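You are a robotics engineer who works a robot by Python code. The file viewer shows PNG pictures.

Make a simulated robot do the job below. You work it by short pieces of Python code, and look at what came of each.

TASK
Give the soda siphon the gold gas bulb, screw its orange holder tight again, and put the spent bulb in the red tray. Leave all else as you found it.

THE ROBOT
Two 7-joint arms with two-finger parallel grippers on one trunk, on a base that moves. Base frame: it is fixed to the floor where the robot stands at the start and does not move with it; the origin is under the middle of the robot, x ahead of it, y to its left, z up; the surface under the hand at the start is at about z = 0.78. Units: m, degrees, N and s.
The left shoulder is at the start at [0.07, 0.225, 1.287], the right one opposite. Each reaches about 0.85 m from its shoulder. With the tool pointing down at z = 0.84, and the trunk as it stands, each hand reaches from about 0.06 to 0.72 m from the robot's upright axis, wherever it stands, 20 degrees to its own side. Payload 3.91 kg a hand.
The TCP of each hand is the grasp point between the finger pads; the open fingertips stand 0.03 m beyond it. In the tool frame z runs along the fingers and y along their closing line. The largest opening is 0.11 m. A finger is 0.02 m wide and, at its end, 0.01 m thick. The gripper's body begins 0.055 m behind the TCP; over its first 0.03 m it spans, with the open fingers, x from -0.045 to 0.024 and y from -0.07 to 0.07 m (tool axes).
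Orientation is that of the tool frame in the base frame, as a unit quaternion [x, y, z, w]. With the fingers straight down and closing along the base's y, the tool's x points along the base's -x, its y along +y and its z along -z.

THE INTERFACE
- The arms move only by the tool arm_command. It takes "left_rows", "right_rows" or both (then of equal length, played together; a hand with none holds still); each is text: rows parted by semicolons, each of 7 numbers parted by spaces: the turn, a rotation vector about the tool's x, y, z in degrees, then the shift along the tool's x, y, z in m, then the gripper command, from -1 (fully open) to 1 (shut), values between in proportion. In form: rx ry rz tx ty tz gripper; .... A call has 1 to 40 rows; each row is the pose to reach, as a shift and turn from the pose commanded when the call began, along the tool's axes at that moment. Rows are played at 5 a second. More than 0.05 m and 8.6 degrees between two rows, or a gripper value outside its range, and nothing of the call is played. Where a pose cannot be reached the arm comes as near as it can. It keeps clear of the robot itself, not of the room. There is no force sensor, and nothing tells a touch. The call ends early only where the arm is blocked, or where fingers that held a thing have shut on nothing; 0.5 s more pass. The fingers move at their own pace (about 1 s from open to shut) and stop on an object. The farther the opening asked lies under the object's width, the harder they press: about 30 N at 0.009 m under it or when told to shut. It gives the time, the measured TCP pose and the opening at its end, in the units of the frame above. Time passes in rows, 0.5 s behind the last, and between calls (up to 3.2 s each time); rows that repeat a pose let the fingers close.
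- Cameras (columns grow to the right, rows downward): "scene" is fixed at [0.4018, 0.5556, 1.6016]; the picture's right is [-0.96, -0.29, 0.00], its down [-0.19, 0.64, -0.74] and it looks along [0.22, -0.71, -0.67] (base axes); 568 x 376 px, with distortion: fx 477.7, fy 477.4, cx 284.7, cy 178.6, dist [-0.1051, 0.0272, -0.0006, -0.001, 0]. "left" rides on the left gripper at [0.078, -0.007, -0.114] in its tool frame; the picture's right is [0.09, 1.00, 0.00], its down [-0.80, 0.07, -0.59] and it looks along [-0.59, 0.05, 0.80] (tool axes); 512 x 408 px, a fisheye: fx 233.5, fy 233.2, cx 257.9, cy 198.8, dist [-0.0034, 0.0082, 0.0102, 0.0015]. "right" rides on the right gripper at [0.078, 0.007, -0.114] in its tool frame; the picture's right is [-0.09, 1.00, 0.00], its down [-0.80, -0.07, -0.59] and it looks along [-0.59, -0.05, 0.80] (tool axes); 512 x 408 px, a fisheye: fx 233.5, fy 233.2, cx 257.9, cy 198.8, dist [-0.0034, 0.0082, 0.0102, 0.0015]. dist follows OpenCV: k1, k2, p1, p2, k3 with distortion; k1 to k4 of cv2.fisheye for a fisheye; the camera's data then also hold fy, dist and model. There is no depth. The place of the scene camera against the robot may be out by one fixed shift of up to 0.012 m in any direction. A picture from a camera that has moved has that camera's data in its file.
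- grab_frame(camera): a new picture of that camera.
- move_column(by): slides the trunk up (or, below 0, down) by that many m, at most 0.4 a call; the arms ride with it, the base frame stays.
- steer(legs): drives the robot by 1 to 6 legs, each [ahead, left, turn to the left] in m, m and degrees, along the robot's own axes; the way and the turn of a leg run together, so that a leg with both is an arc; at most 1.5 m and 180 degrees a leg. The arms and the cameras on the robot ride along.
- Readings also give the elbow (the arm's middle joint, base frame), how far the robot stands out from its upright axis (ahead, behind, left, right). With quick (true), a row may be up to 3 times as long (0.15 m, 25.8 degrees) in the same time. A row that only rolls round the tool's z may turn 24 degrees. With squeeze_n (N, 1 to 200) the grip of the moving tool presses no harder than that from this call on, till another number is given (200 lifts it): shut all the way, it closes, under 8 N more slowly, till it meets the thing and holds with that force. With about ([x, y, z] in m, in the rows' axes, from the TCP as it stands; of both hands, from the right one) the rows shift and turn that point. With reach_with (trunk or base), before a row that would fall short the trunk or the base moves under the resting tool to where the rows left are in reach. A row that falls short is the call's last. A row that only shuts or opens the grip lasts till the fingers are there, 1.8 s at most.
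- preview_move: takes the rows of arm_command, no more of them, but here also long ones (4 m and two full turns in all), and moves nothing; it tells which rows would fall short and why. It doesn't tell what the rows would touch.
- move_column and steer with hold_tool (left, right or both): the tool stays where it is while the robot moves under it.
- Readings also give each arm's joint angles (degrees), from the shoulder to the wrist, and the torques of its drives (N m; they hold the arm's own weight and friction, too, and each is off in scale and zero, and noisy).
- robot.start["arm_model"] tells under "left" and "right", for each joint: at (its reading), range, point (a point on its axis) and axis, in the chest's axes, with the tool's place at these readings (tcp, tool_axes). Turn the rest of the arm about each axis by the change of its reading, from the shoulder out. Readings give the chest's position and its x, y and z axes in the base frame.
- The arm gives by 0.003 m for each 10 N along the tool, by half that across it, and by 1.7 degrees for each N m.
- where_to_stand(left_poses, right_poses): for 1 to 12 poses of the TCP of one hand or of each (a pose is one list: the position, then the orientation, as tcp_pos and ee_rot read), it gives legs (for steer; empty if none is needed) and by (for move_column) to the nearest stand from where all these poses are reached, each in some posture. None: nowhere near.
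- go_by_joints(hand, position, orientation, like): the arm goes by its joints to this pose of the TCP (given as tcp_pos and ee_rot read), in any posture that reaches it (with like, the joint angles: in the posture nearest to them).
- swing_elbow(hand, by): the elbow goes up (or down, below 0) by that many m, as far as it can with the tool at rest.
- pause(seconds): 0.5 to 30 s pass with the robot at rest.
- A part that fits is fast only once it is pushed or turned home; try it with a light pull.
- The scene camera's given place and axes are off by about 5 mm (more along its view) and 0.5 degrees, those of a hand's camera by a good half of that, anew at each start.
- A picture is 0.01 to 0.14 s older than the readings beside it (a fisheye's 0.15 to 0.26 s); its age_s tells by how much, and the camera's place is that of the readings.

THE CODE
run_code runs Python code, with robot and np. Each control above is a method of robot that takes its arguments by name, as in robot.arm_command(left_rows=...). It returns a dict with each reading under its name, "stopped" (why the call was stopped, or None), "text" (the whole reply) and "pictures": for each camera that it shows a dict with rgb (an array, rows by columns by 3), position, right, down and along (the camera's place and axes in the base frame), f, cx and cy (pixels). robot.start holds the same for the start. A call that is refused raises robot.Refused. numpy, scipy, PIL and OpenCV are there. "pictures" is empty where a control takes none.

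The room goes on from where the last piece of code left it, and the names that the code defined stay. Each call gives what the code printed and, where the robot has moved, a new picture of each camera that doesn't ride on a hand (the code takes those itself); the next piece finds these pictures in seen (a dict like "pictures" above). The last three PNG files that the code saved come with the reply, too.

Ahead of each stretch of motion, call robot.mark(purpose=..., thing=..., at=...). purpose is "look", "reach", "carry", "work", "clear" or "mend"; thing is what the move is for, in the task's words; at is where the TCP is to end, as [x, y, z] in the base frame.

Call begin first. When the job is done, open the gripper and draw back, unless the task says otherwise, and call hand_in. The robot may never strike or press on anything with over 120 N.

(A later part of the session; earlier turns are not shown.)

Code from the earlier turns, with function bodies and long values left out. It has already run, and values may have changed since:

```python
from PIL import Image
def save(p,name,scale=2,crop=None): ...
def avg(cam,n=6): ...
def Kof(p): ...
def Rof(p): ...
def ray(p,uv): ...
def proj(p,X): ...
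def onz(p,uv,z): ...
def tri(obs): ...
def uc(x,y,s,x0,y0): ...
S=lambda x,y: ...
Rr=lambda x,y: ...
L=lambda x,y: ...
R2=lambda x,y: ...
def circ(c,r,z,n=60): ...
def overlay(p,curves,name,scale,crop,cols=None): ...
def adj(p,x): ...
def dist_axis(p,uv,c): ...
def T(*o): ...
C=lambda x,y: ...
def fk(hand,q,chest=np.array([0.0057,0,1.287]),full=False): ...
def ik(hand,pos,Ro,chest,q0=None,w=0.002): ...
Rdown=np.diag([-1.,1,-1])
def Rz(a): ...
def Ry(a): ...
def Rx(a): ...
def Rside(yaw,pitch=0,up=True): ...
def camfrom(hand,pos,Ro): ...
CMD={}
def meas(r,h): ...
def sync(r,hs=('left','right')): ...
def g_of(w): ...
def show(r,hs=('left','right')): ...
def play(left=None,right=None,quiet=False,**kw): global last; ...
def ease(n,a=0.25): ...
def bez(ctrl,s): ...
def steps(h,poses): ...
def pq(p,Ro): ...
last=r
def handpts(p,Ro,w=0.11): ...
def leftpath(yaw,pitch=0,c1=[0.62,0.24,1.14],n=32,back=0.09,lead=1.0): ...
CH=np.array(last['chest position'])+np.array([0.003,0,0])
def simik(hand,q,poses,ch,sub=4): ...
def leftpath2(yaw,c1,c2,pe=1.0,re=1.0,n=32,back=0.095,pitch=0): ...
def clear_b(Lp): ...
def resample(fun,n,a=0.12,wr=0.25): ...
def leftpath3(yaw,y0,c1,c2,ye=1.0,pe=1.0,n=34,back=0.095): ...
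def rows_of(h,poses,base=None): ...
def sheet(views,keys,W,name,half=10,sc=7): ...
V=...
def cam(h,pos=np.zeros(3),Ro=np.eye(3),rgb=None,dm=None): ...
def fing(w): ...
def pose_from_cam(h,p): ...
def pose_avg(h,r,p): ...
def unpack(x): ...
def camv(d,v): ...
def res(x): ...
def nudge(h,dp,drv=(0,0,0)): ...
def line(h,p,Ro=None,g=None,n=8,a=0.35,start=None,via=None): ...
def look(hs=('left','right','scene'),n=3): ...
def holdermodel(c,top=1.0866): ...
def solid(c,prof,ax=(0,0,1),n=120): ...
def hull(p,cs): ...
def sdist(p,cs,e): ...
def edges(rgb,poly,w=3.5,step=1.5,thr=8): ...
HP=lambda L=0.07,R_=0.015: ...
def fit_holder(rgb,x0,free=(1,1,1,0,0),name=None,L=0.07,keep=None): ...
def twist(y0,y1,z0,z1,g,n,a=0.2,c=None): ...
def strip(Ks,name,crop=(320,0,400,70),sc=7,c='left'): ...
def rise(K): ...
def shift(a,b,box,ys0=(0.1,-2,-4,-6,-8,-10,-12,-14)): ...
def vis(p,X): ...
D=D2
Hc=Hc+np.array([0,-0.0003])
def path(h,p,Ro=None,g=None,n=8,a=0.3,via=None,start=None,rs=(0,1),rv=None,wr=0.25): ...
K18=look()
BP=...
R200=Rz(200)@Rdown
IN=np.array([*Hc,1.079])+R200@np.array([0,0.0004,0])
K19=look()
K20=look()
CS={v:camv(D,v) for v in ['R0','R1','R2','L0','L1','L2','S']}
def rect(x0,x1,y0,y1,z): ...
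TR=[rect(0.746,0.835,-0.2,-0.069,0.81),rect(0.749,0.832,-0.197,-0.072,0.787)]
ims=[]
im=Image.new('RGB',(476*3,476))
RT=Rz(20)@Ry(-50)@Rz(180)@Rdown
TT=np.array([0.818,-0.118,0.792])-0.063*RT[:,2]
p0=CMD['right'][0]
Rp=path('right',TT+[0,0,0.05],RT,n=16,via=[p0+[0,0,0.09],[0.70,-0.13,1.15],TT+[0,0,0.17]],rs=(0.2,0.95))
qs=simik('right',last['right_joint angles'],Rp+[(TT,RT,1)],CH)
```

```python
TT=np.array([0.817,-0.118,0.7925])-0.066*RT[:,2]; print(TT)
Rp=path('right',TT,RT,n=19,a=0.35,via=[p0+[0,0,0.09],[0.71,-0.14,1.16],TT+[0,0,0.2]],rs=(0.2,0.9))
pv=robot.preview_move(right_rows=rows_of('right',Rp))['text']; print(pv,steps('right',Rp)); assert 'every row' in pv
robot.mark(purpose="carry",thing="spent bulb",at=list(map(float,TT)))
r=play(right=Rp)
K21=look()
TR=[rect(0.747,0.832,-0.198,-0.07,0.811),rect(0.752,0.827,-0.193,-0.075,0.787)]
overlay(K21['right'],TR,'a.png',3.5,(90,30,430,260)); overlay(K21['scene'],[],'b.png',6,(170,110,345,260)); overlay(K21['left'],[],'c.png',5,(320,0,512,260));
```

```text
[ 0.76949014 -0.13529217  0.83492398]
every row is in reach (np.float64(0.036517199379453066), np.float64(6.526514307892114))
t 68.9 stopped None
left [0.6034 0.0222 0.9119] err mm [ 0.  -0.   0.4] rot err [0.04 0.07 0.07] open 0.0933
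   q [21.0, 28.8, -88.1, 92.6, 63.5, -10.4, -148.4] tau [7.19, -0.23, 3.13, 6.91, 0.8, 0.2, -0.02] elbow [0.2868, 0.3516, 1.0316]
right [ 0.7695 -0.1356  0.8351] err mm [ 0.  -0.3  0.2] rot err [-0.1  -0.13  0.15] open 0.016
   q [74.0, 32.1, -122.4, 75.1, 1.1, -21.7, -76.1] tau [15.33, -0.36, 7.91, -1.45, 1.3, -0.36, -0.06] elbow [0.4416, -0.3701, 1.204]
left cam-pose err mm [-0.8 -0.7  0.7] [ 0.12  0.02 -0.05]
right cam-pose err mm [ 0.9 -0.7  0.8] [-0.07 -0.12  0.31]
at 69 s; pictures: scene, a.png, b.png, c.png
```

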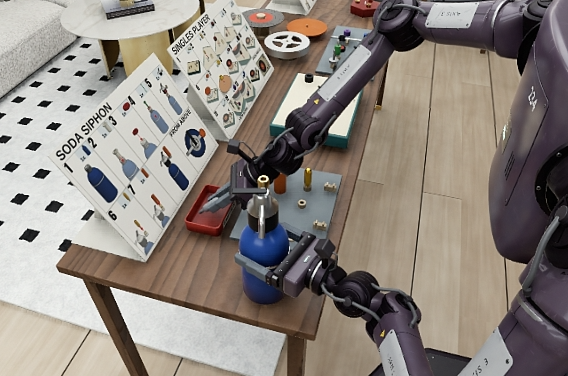

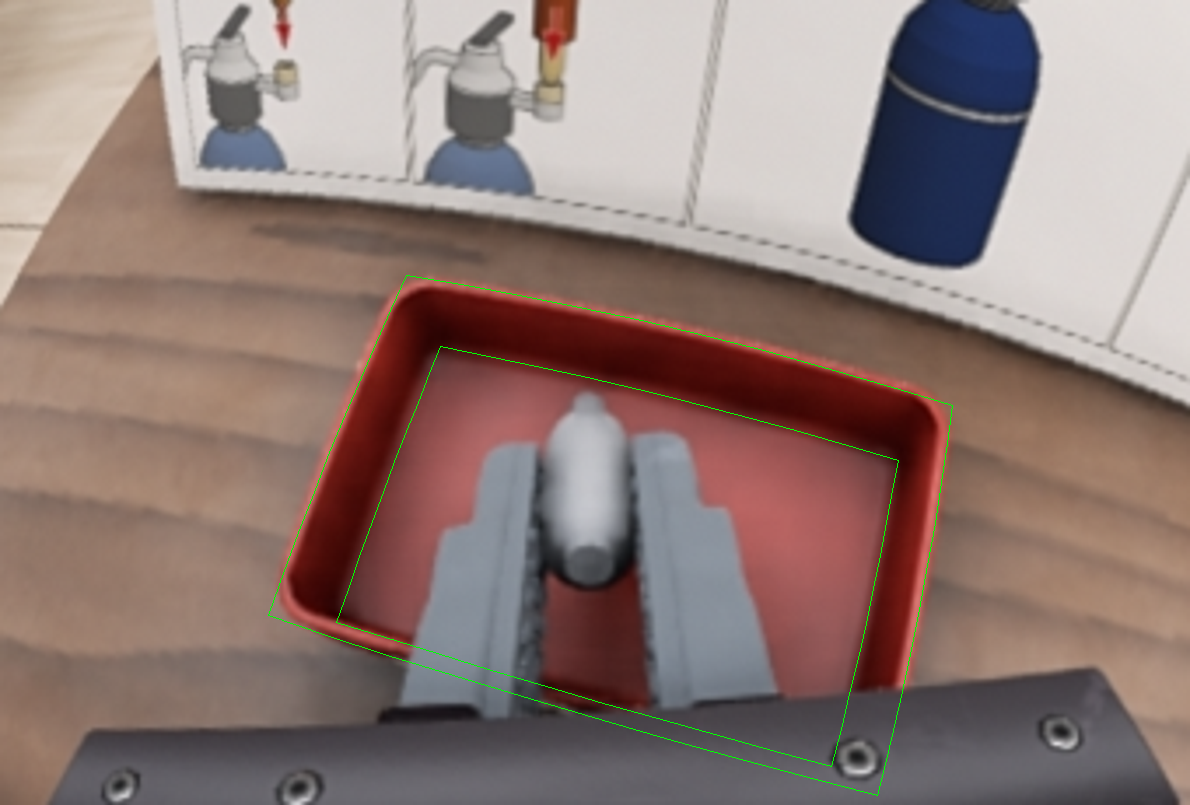

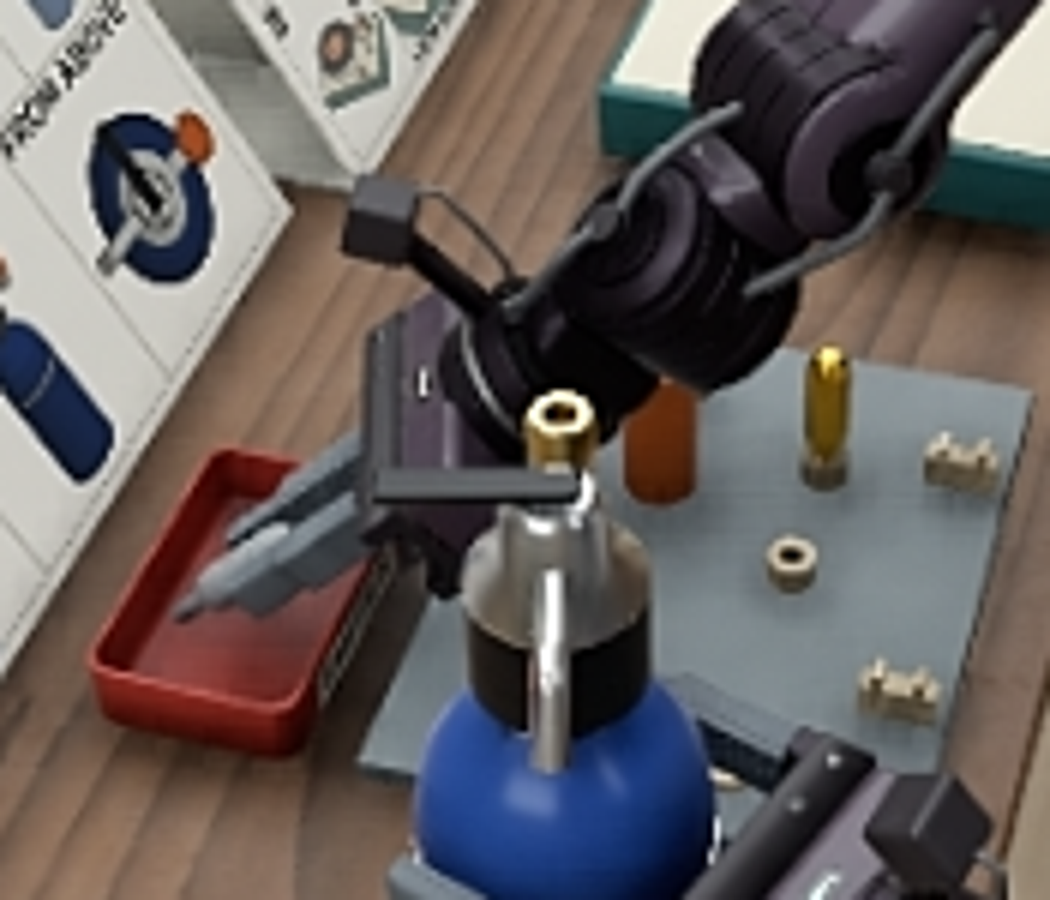

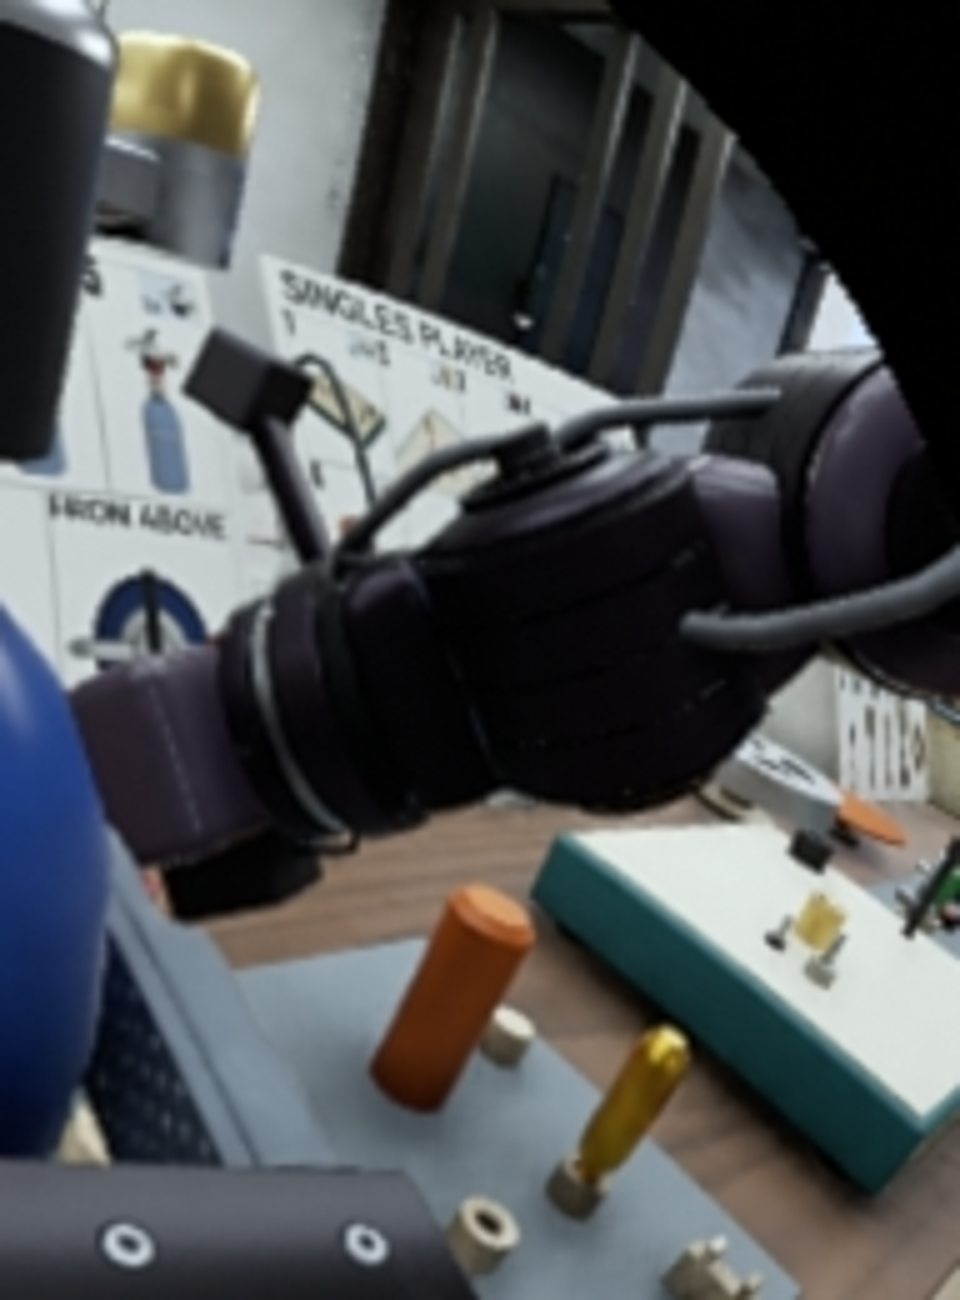

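```python
robot.mark(purpose="clear",thing="spent bulb",at=list(map(float,TT)))
r=play(right=[(TT,RT,g_of(0.021)),(TT,RT,g_of(0.036))],quiet=True)
GB=np.array([0.5985,-0.2745,0.857])
Rp=path('right',GB+[0,0,0.046],R200,g_of(0.038),n=13,a=0.3,via=[TT+[-0.01,0,0.12],[0.63,-0.255,0.99]],rs=(0.03,0.9))
pv=robot.preview_move(right_rows=rows_of('right',Rp))['text']; print(pv,steps('right',Rp)); print(np.array([p for p,_,_ in Rp]).round(3)); assert 'every row' in pv
robot.mark(purpose="reach",thing="gold gas bulb",at=list(map(float,GB)))
r=play(right=Rp)
K22=look()
overlay(K22['right'],solid(GB,BP[::2]+BP[-2:],(0,0,-1))+[circ(GB,0.0102,0.802),circ(GB,0.0102,0.789)],'a.png',9,(200,80,320,190)); overlay(K22['scene'],[],'b.png',6,(170,110,345,260));
```

```text
every row is in reach (np.float64(0.032471797568135216), np.float64(6.314167165147968))
[[ 0.769 -0.135  0.84 ]
 [ 0.767 -0.136  0.854]
 [ 0.761 -0.14   0.874]
 [ 0.749 -0.149  0.899]
 [ 0.731 -0.164  0.922]
 [ 0.71  -0.182  0.938]
 [ 0.687 -0.202  0.948]
 [ 0.662 -0.223  0.951]
 [ 0.639 -0.243  0.947]
 [ 0.62  -0.259  0.935]
 [ 0.608 -0.268  0.921]
 [ 0.6   -0.273  0.908]
 [ 0.598 -0.274  0.903]]
t 73.0 stopped None
left [0.6034 0.0222 0.9118] err mm [ 0.  -0.   0.3] rot err [ 0.04  0.07 -0.09] open 0.0933
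   q [21.0, 28.9, -88.1, 92.5, 63.5, -10.3, -148.3] tau [7.4, -0.85, 3.1, 6.97, 0.56, 0.3, 0.04] elbow [0.2868, 0.3516, 1.0316]
right [ 0.5987 -0.2744  0.9018] err mm [ 0.2  0.1 -1.2] rot err [ 0.04 -0.23 -0.08] open 0.0393
   q [95.9, 48.9, -121.0, 95.8, -62.9, 1.1, -64.0] tau [14.01, -1.12, 7.55, -0.86, 0.14, -0.16, -0.06] elbow [0.4011, -0.4408, 1.2951]
left cam-pose err mm [-0.8 -0.7  0.7] [ 0.1  -0.05 -0.03]
right cam-pose err mm [ 0.8 -0.6 -0.6] [ 0.19 -0.23  0.08]
at 73 s; pictures: scene, a.png, b.png
```

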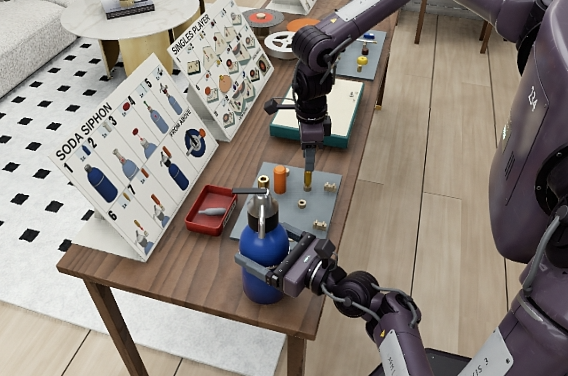

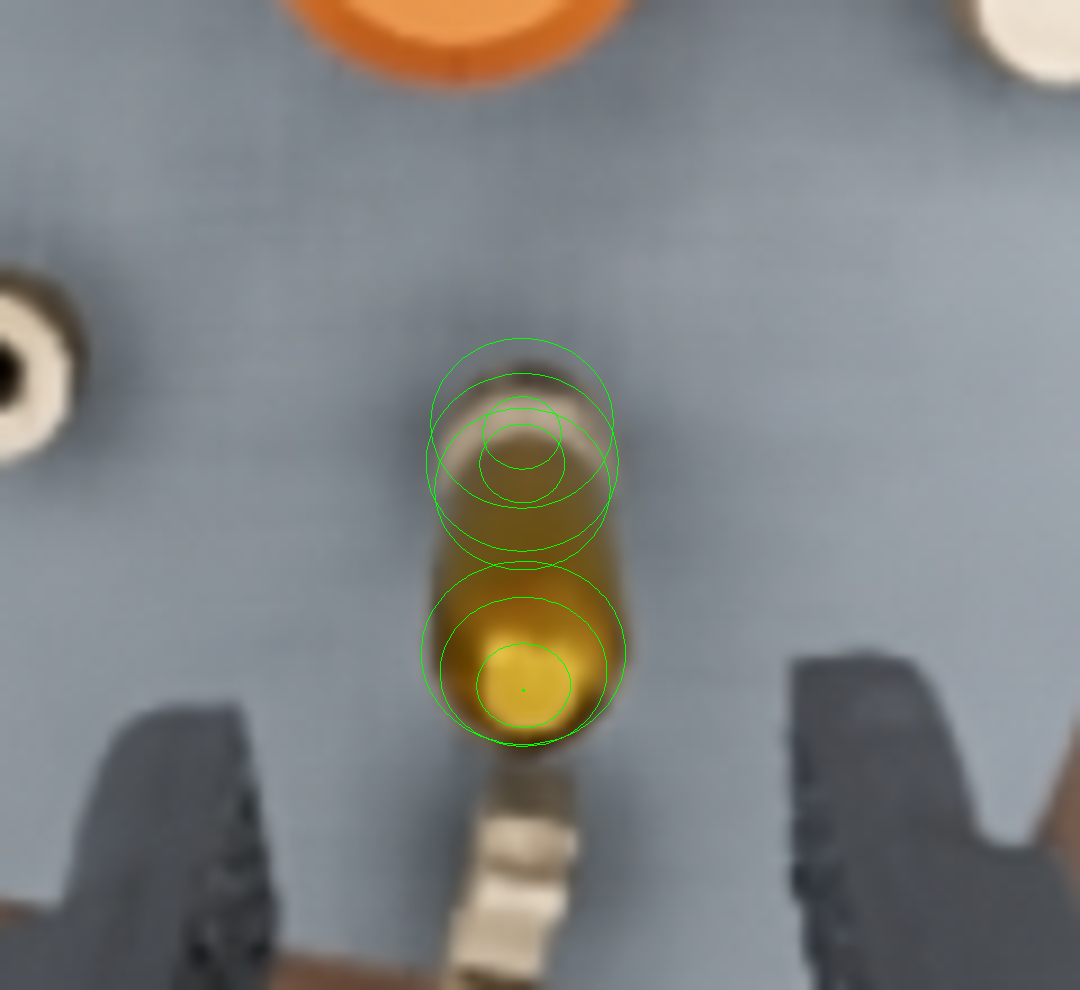

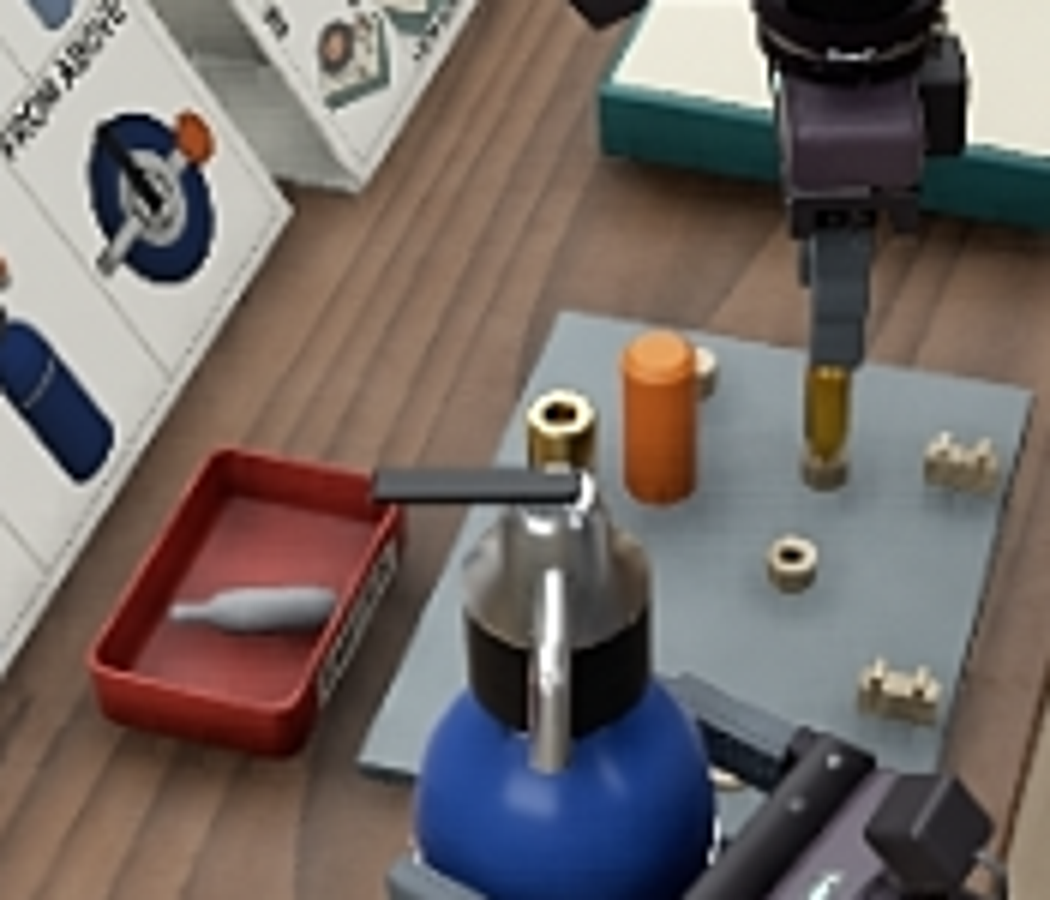

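```python
GG=np.array([*GB[:2],0.855])+R200@np.array([-0.0017,0.0004,0])
robot.mark(purpose="reach",thing="gold gas bulb",at=list(map(float,GG)))
r=play(right=line('right',GG,R200,g_of(0.03),n=5)+[(GG,R200,1),(GG,R200,1)])
assert 0.014<r['right_opening']<0.019
robot.mark(purpose="carry",thing="gold gas bulb",at=list(map(float,IN)))
r=play(right=line('right',GG+[0,0,0.025],R200,n=3))
K23=look()
def side(Ks,name,crop=(225,120,295,210),sc=10,c='right'): strip(Ks,name,crop,sc,c)
side([K21,K23],'a.png'); overlay(K23['scene'],[],'b.png',8,(250,110,345,230));
```

```text
t 75.2 stopped None
left [0.6034 0.0222 0.9118] err mm [ 0.  -0.   0.3] rot err [-0.04  0.08 -0.01] open 0.0933
   q [21.0, 28.9, -88.1, 92.5, 63.5, -10.4, -148.3] tau [7.46, -0.82, 2.72, 7.42, 0.59, 0.22, 0.04] elbow [0.2868, 0.3516, 1.0316]
right [ 0.596  -0.275   0.8547] err mm [-1.   0.5 -0.3] rot err [-0.34 -0.06  0.04] open 0.016
   q [89.6, 46.1, -122.2, 90.8, -57.7, -1.0, -65.5] tau [13.93, -0.57, 7.24, -1.3, 0.06, -0.02, -0.02] elbow [0.4087, -0.4333, 1.275]
t 76.3 stopped None
left [0.6034 0.0222 0.9118] err mm [ 0.  -0.   0.3] rot err [0.12 0.06 0.15] open 0.0933
   q [21.0, 28.8, -88.1, 92.5, 63.5, -10.3, -148.3] tau [7.01, -0.63, 2.91, 7.34, 0.68, 0.3, 0.0] elbow [0.2868, 0.3516, 1.0316]
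right [ 0.5968 -0.2751  0.8793] err mm [-0.2  0.4 -0.7] rot err [-0.34 -0.06 -0.08] open 0.016
   q [93.7, 47.5, -122.7, 93.7, -60.0, 0.2, -64.3] tau [14.34, -1.85, 7.54, -0.99, -0.1, 0.01, 0.06] elbow [0.4041, -0.4366, 1.2894]
left cam-pose err mm [-0.8 -0.7  0.7] [ 0.1  -0.05 -0.03]
right cam-pose err mm [ 0.9 -2.2 -0.8] [-0.19 -0.1  -0.07]
at 76 s; pictures: scene, a.png, b.png
```

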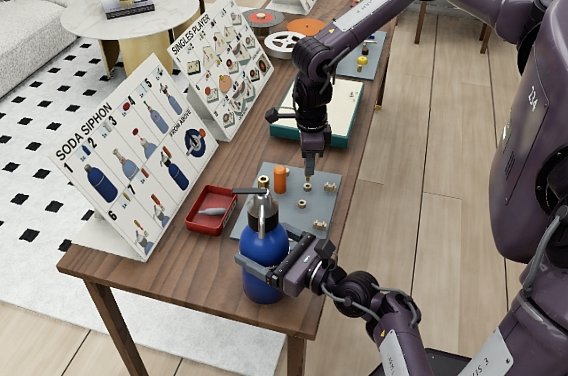

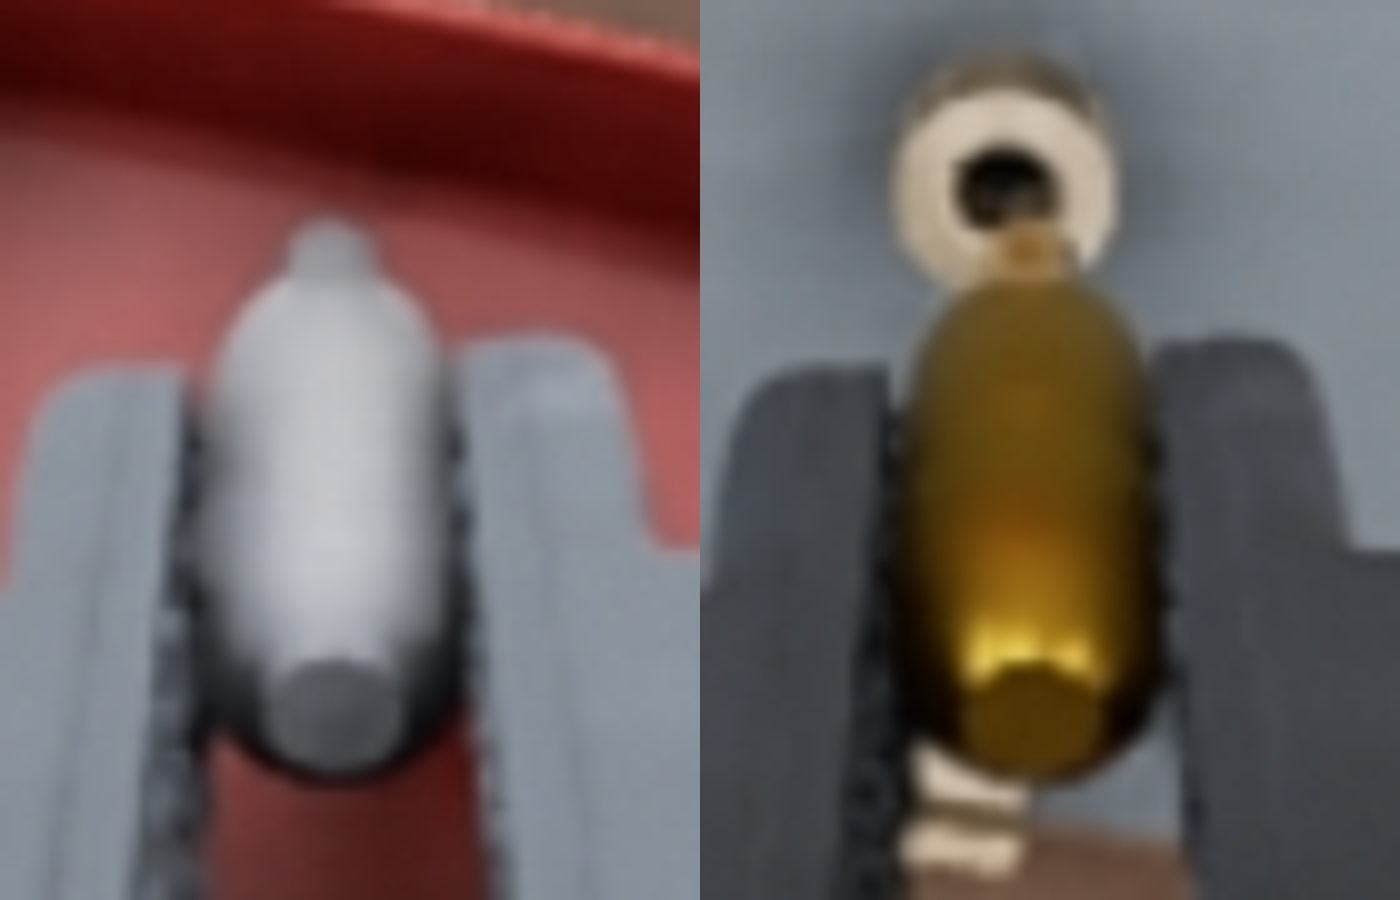

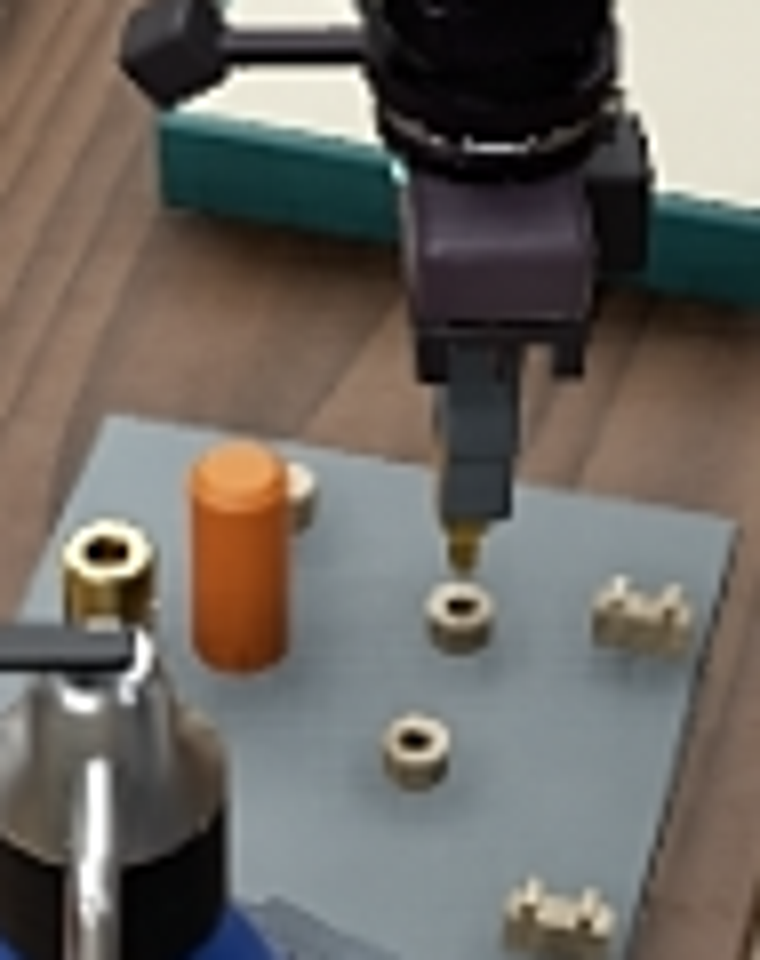

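```python
p0=CMD['right'][0]
Rp=path('right',IN+[0,0,0.018],R200,n=15,a=0.33,via=[p0+[0,0.02,0.15],IN+[-0.005,-0.09,0.07],IN+[0,0,0.07]])
pv=robot.preview_move(right_rows=rows_of('right',Rp))['text']; print(pv,steps('right',Rp)); print(np.array([p for p,_,_ in Rp]).round(3)); assert 'every row' in pv
r=play(right=Rp)
K24=look()
side([K20,K24],'a.png',crop=(215,110,295,210),sc=9); strip([K20,K24],'b.png',sc=9); side([K20,K24],'c.png',(240,140,290,200),14,'scene')
print('predicted inlet shift',proj(K24['right'],[*IN[:2],1.02])-proj(K20['right'],[*IN[:2],1.02]),'seen',shift(K20['right']['rgb'],K24['right']['rgb'],(224,122,272,140),(-2,)))
```

```text
every row is in reach (np.float64(0.03915989255522592), np.float64(0.0))
[[ 0.597 -0.275  0.884]
 [ 0.597 -0.273  0.896]
 [ 0.597 -0.268  0.915]
 [ 0.598 -0.26   0.941]
 [ 0.6   -0.246  0.974]
 [ 0.602 -0.227  1.008]
 [ 0.605 -0.203  1.039]
 [ 0.609 -0.177  1.068]
 [ 0.612 -0.147  1.093]
 [ 0.616 -0.114  1.113]
 [ 0.619 -0.08   1.125]
 [ 0.622 -0.053  1.124]
 [ 0.623 -0.038  1.112]
 [ 0.623 -0.034  1.101]
 [ 0.623 -0.034  1.097]]
t 79.7 stopped None
left [0.6034 0.0222 0.9118] err mm [ 0.  -0.   0.3] rot err [-0.06 -0.08  0.15] open 0.0933
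   q [21.0, 28.7, -88.2, 92.3, 63.6, -10.3, -148.3] tau [7.73, 0.31, 3.46, 7.12, 0.79, 0.16, 0.07] elbow [0.2882, 0.3497, 1.0308]
right [ 0.6225 -0.0332  1.0961] err mm [-0.7  0.8 -0.9] rot err [-0.23 -0.04  0.04] open 0.016
   q [121.0, 10.6, -118.5, 89.0, -68.8, 30.5, -33.7] tau [15.49, 1.87, 7.19, -6.45, 0.15, -0.15, 0.09] elbow [0.45, -0.2635, 1.4307]
left cam-pose err mm [-0.8 -0.7  0.6] [ 0.09 -0.06 -0.02]
right cam-pose err mm [1.3 1.1 0.6] [-0.45 -0.06  0.01]
predicted inlet shift [[-0.0136342  -2.23681198]] seen [ 0.65495725 -0.79077311]
at 80 s; pictures: scene, a.png, b.png, c.png
```

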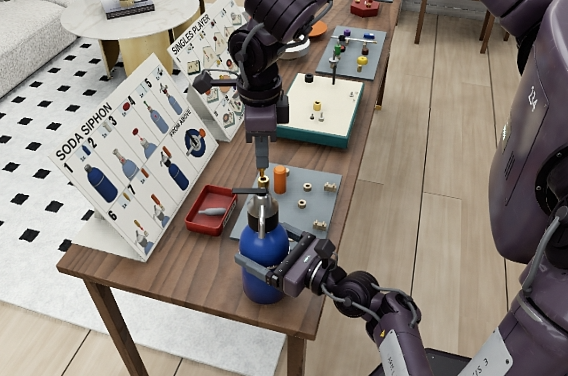

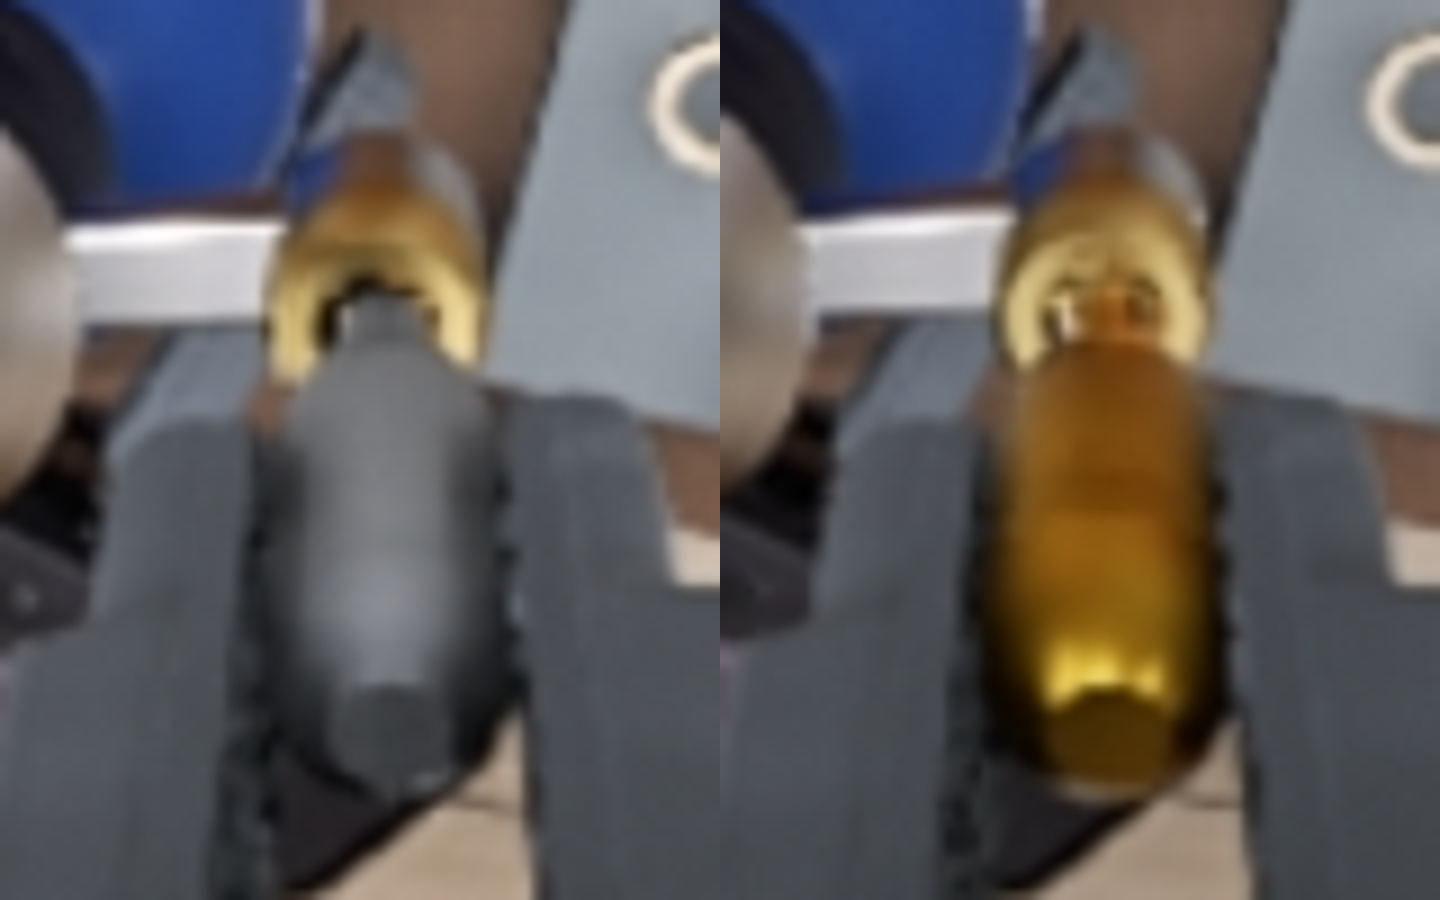

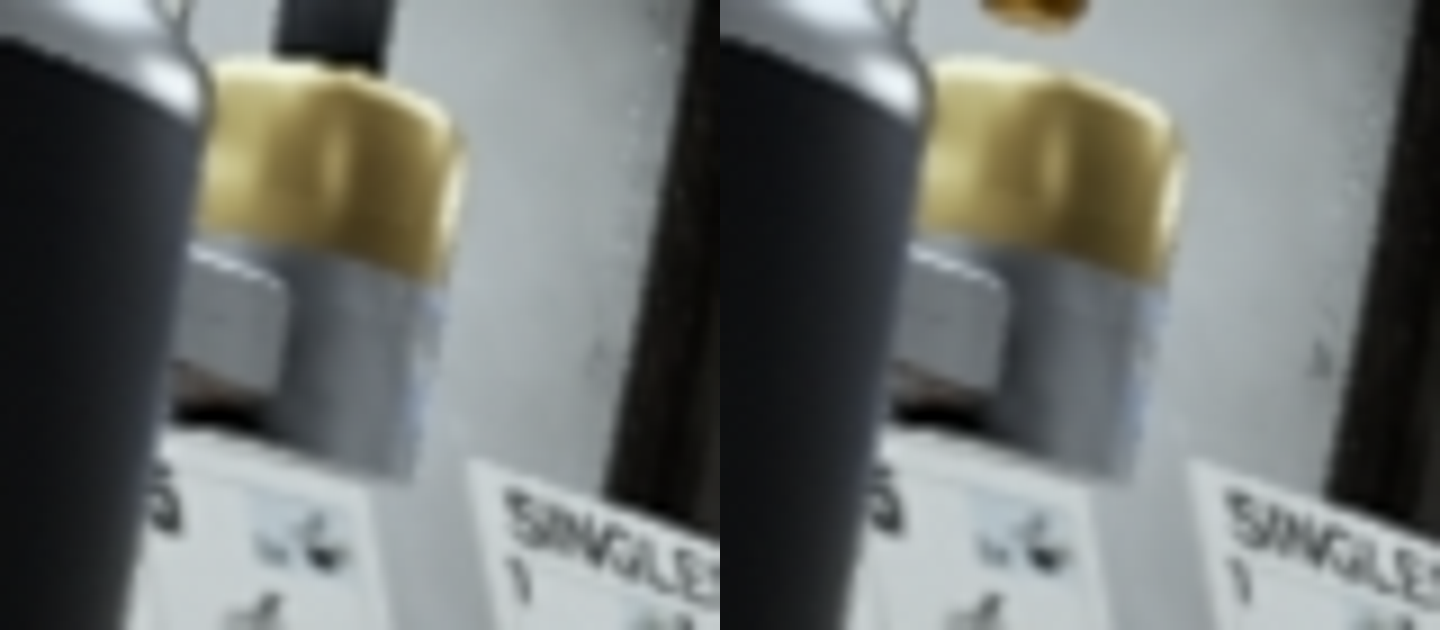

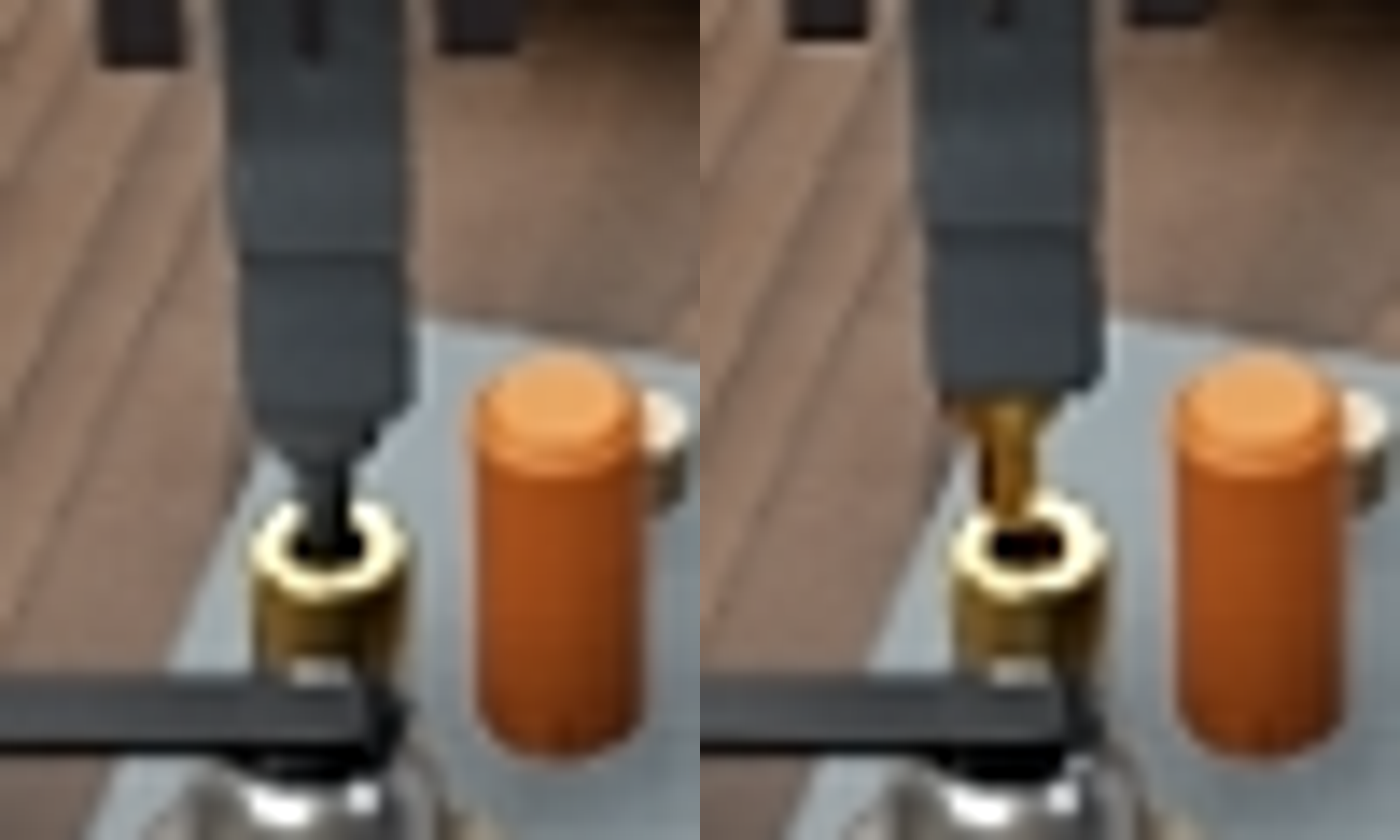

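```python
IN2=IN+np.array([-0.0015,-0.00085,0])
r=play(right=[(IN2+[0,0,0.0165],R200,1),(IN2+[0,0,0.015],R200,1)])
K25=look()
strip([K20,K25],'b.png',sc=9); side([K20,K25],'c.png',(240,140,290,200),14,'scene')
print('seen',shift(K20['right']['rgb'],K25['right']['rgb'],(224,122,272,140),(-1,)),'expected 0,-0.9')
```

```text
t 80.8 stopped None
left [0.6034 0.0222 0.9118] err mm [ 0.  -0.   0.3] rot err [-0.04  0.08  0.15] open 0.0933
   q [21.0, 28.7, -88.1, 92.3, 63.6, -10.3, -148.3] tau [7.72, 0.2, 3.1, 7.25, 0.86, 0.11, 0.05] elbow [0.2882, 0.3497, 1.0308]
right [ 0.6211 -0.0344  1.0929] err mm [-0.6  0.5 -1.1] rot err [-0.36  0.05 -0.08] open 0.016
   q [120.7, 10.9, -118.5, 89.6, -68.5, 30.0, -33.3] tau [15.24, 1.33, 6.92, -6.88, 0.0, -0.03, 0.04] elbow [0.4497, -0.2666, 1.432]
left cam-pose err mm [-0.8 -0.7  0.6] [ 0.1  -0.05 -0.02]
right cam-pose err mm [1.9 0.4 0.3] [-0.34 -0.03  0.01]
seen [ 0.44930538 -2.15891011] expected 0,-0.9
at 81 s; pictures: scene, b.png, c.png
```

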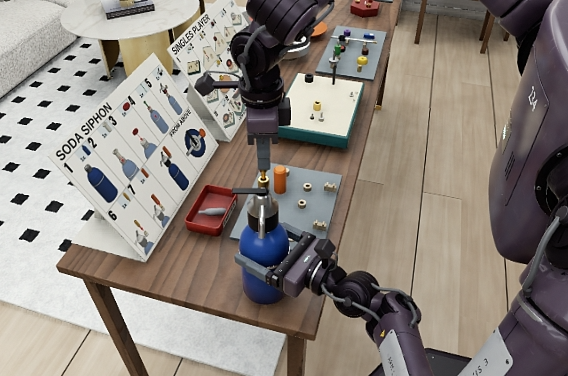

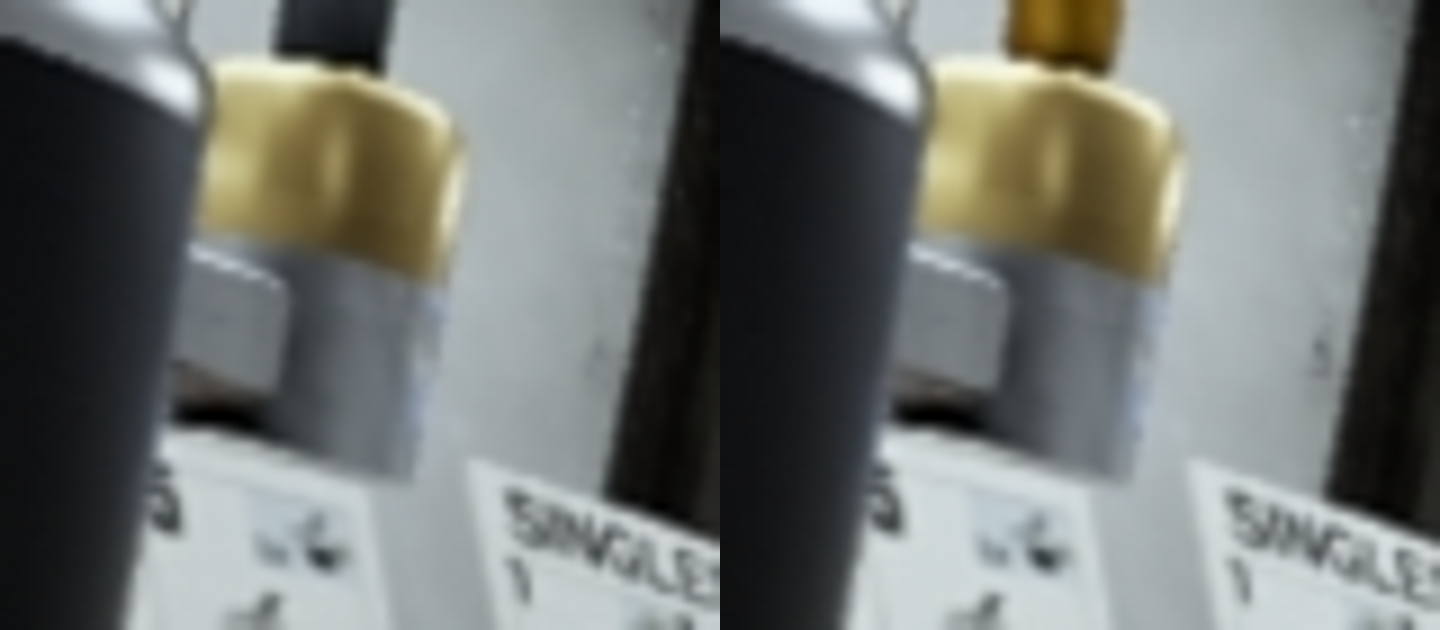

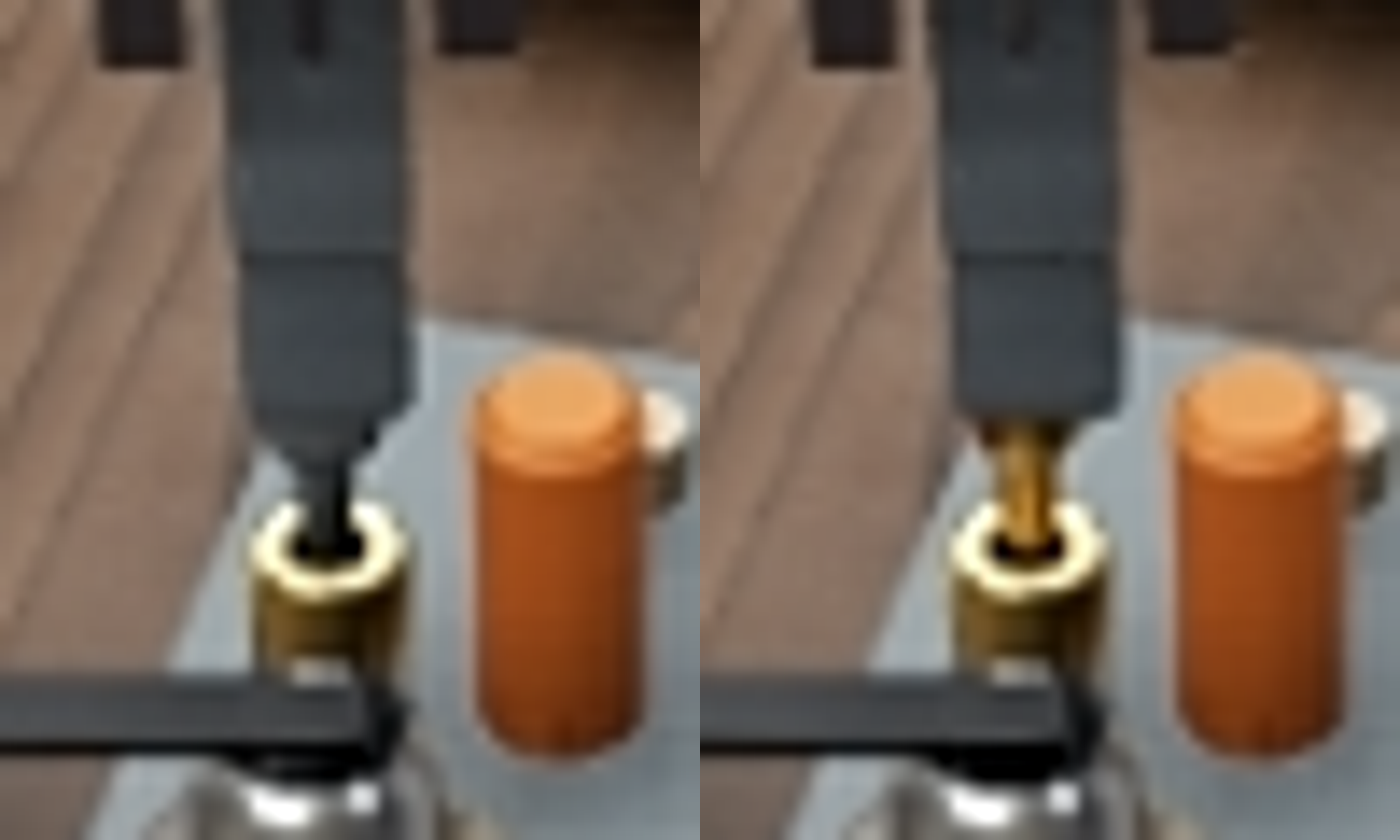

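```python
IN2=IN2+np.array([0,0.0005,0])
robot.mark(purpose="work",thing="gold gas bulb",at=list(map(float,IN2)))
r=play(right=[(IN2+[0,0,dz],R200,1) for dz in (0.0135,0.0115,0.009,0.006,0.003,0.0005,-0.001)])
K26=look()
strip([K19,K26],'b.png',sc=9); side([K20,K26],'a.png',crop=(215,110,295,210),sc=9)
```

```text
t 82.4 stopped None
left [0.6034 0.0222 0.9118] err mm [ 0.  -0.   0.3] rot err [ 0.04  0.07 -0.09] open 0.0933
   q [21.0, 28.7, -88.2, 92.3, 63.5, -10.3, -148.3] tau [7.85, 0.45, 3.25, 6.7, 0.74, 0.23, 0.13] elbow [0.2882, 0.3497, 1.0308]
right [ 0.6213 -0.0328  1.0773] err mm [-0.4  1.6 -0.7] rot err [-0.36  0.05 -0.08] open 0.016
   q [119.1, 10.8, -118.9, 89.7, -67.5, 28.3, -32.8] tau [14.22, 0.54, 6.69, -7.19, 0.14, -0.07, -0.11] elbow [0.4562, -0.2648, 1.4215]
left cam-pose err mm [-0.7 -0.7  0.7] [ 0.1  -0.04 -0.04]
right cam-pose err mm [-0.2  0.2  0.4] [-0.3  -0.02  0.01]
at 82 s; pictures: scene, b.png, a.png
```

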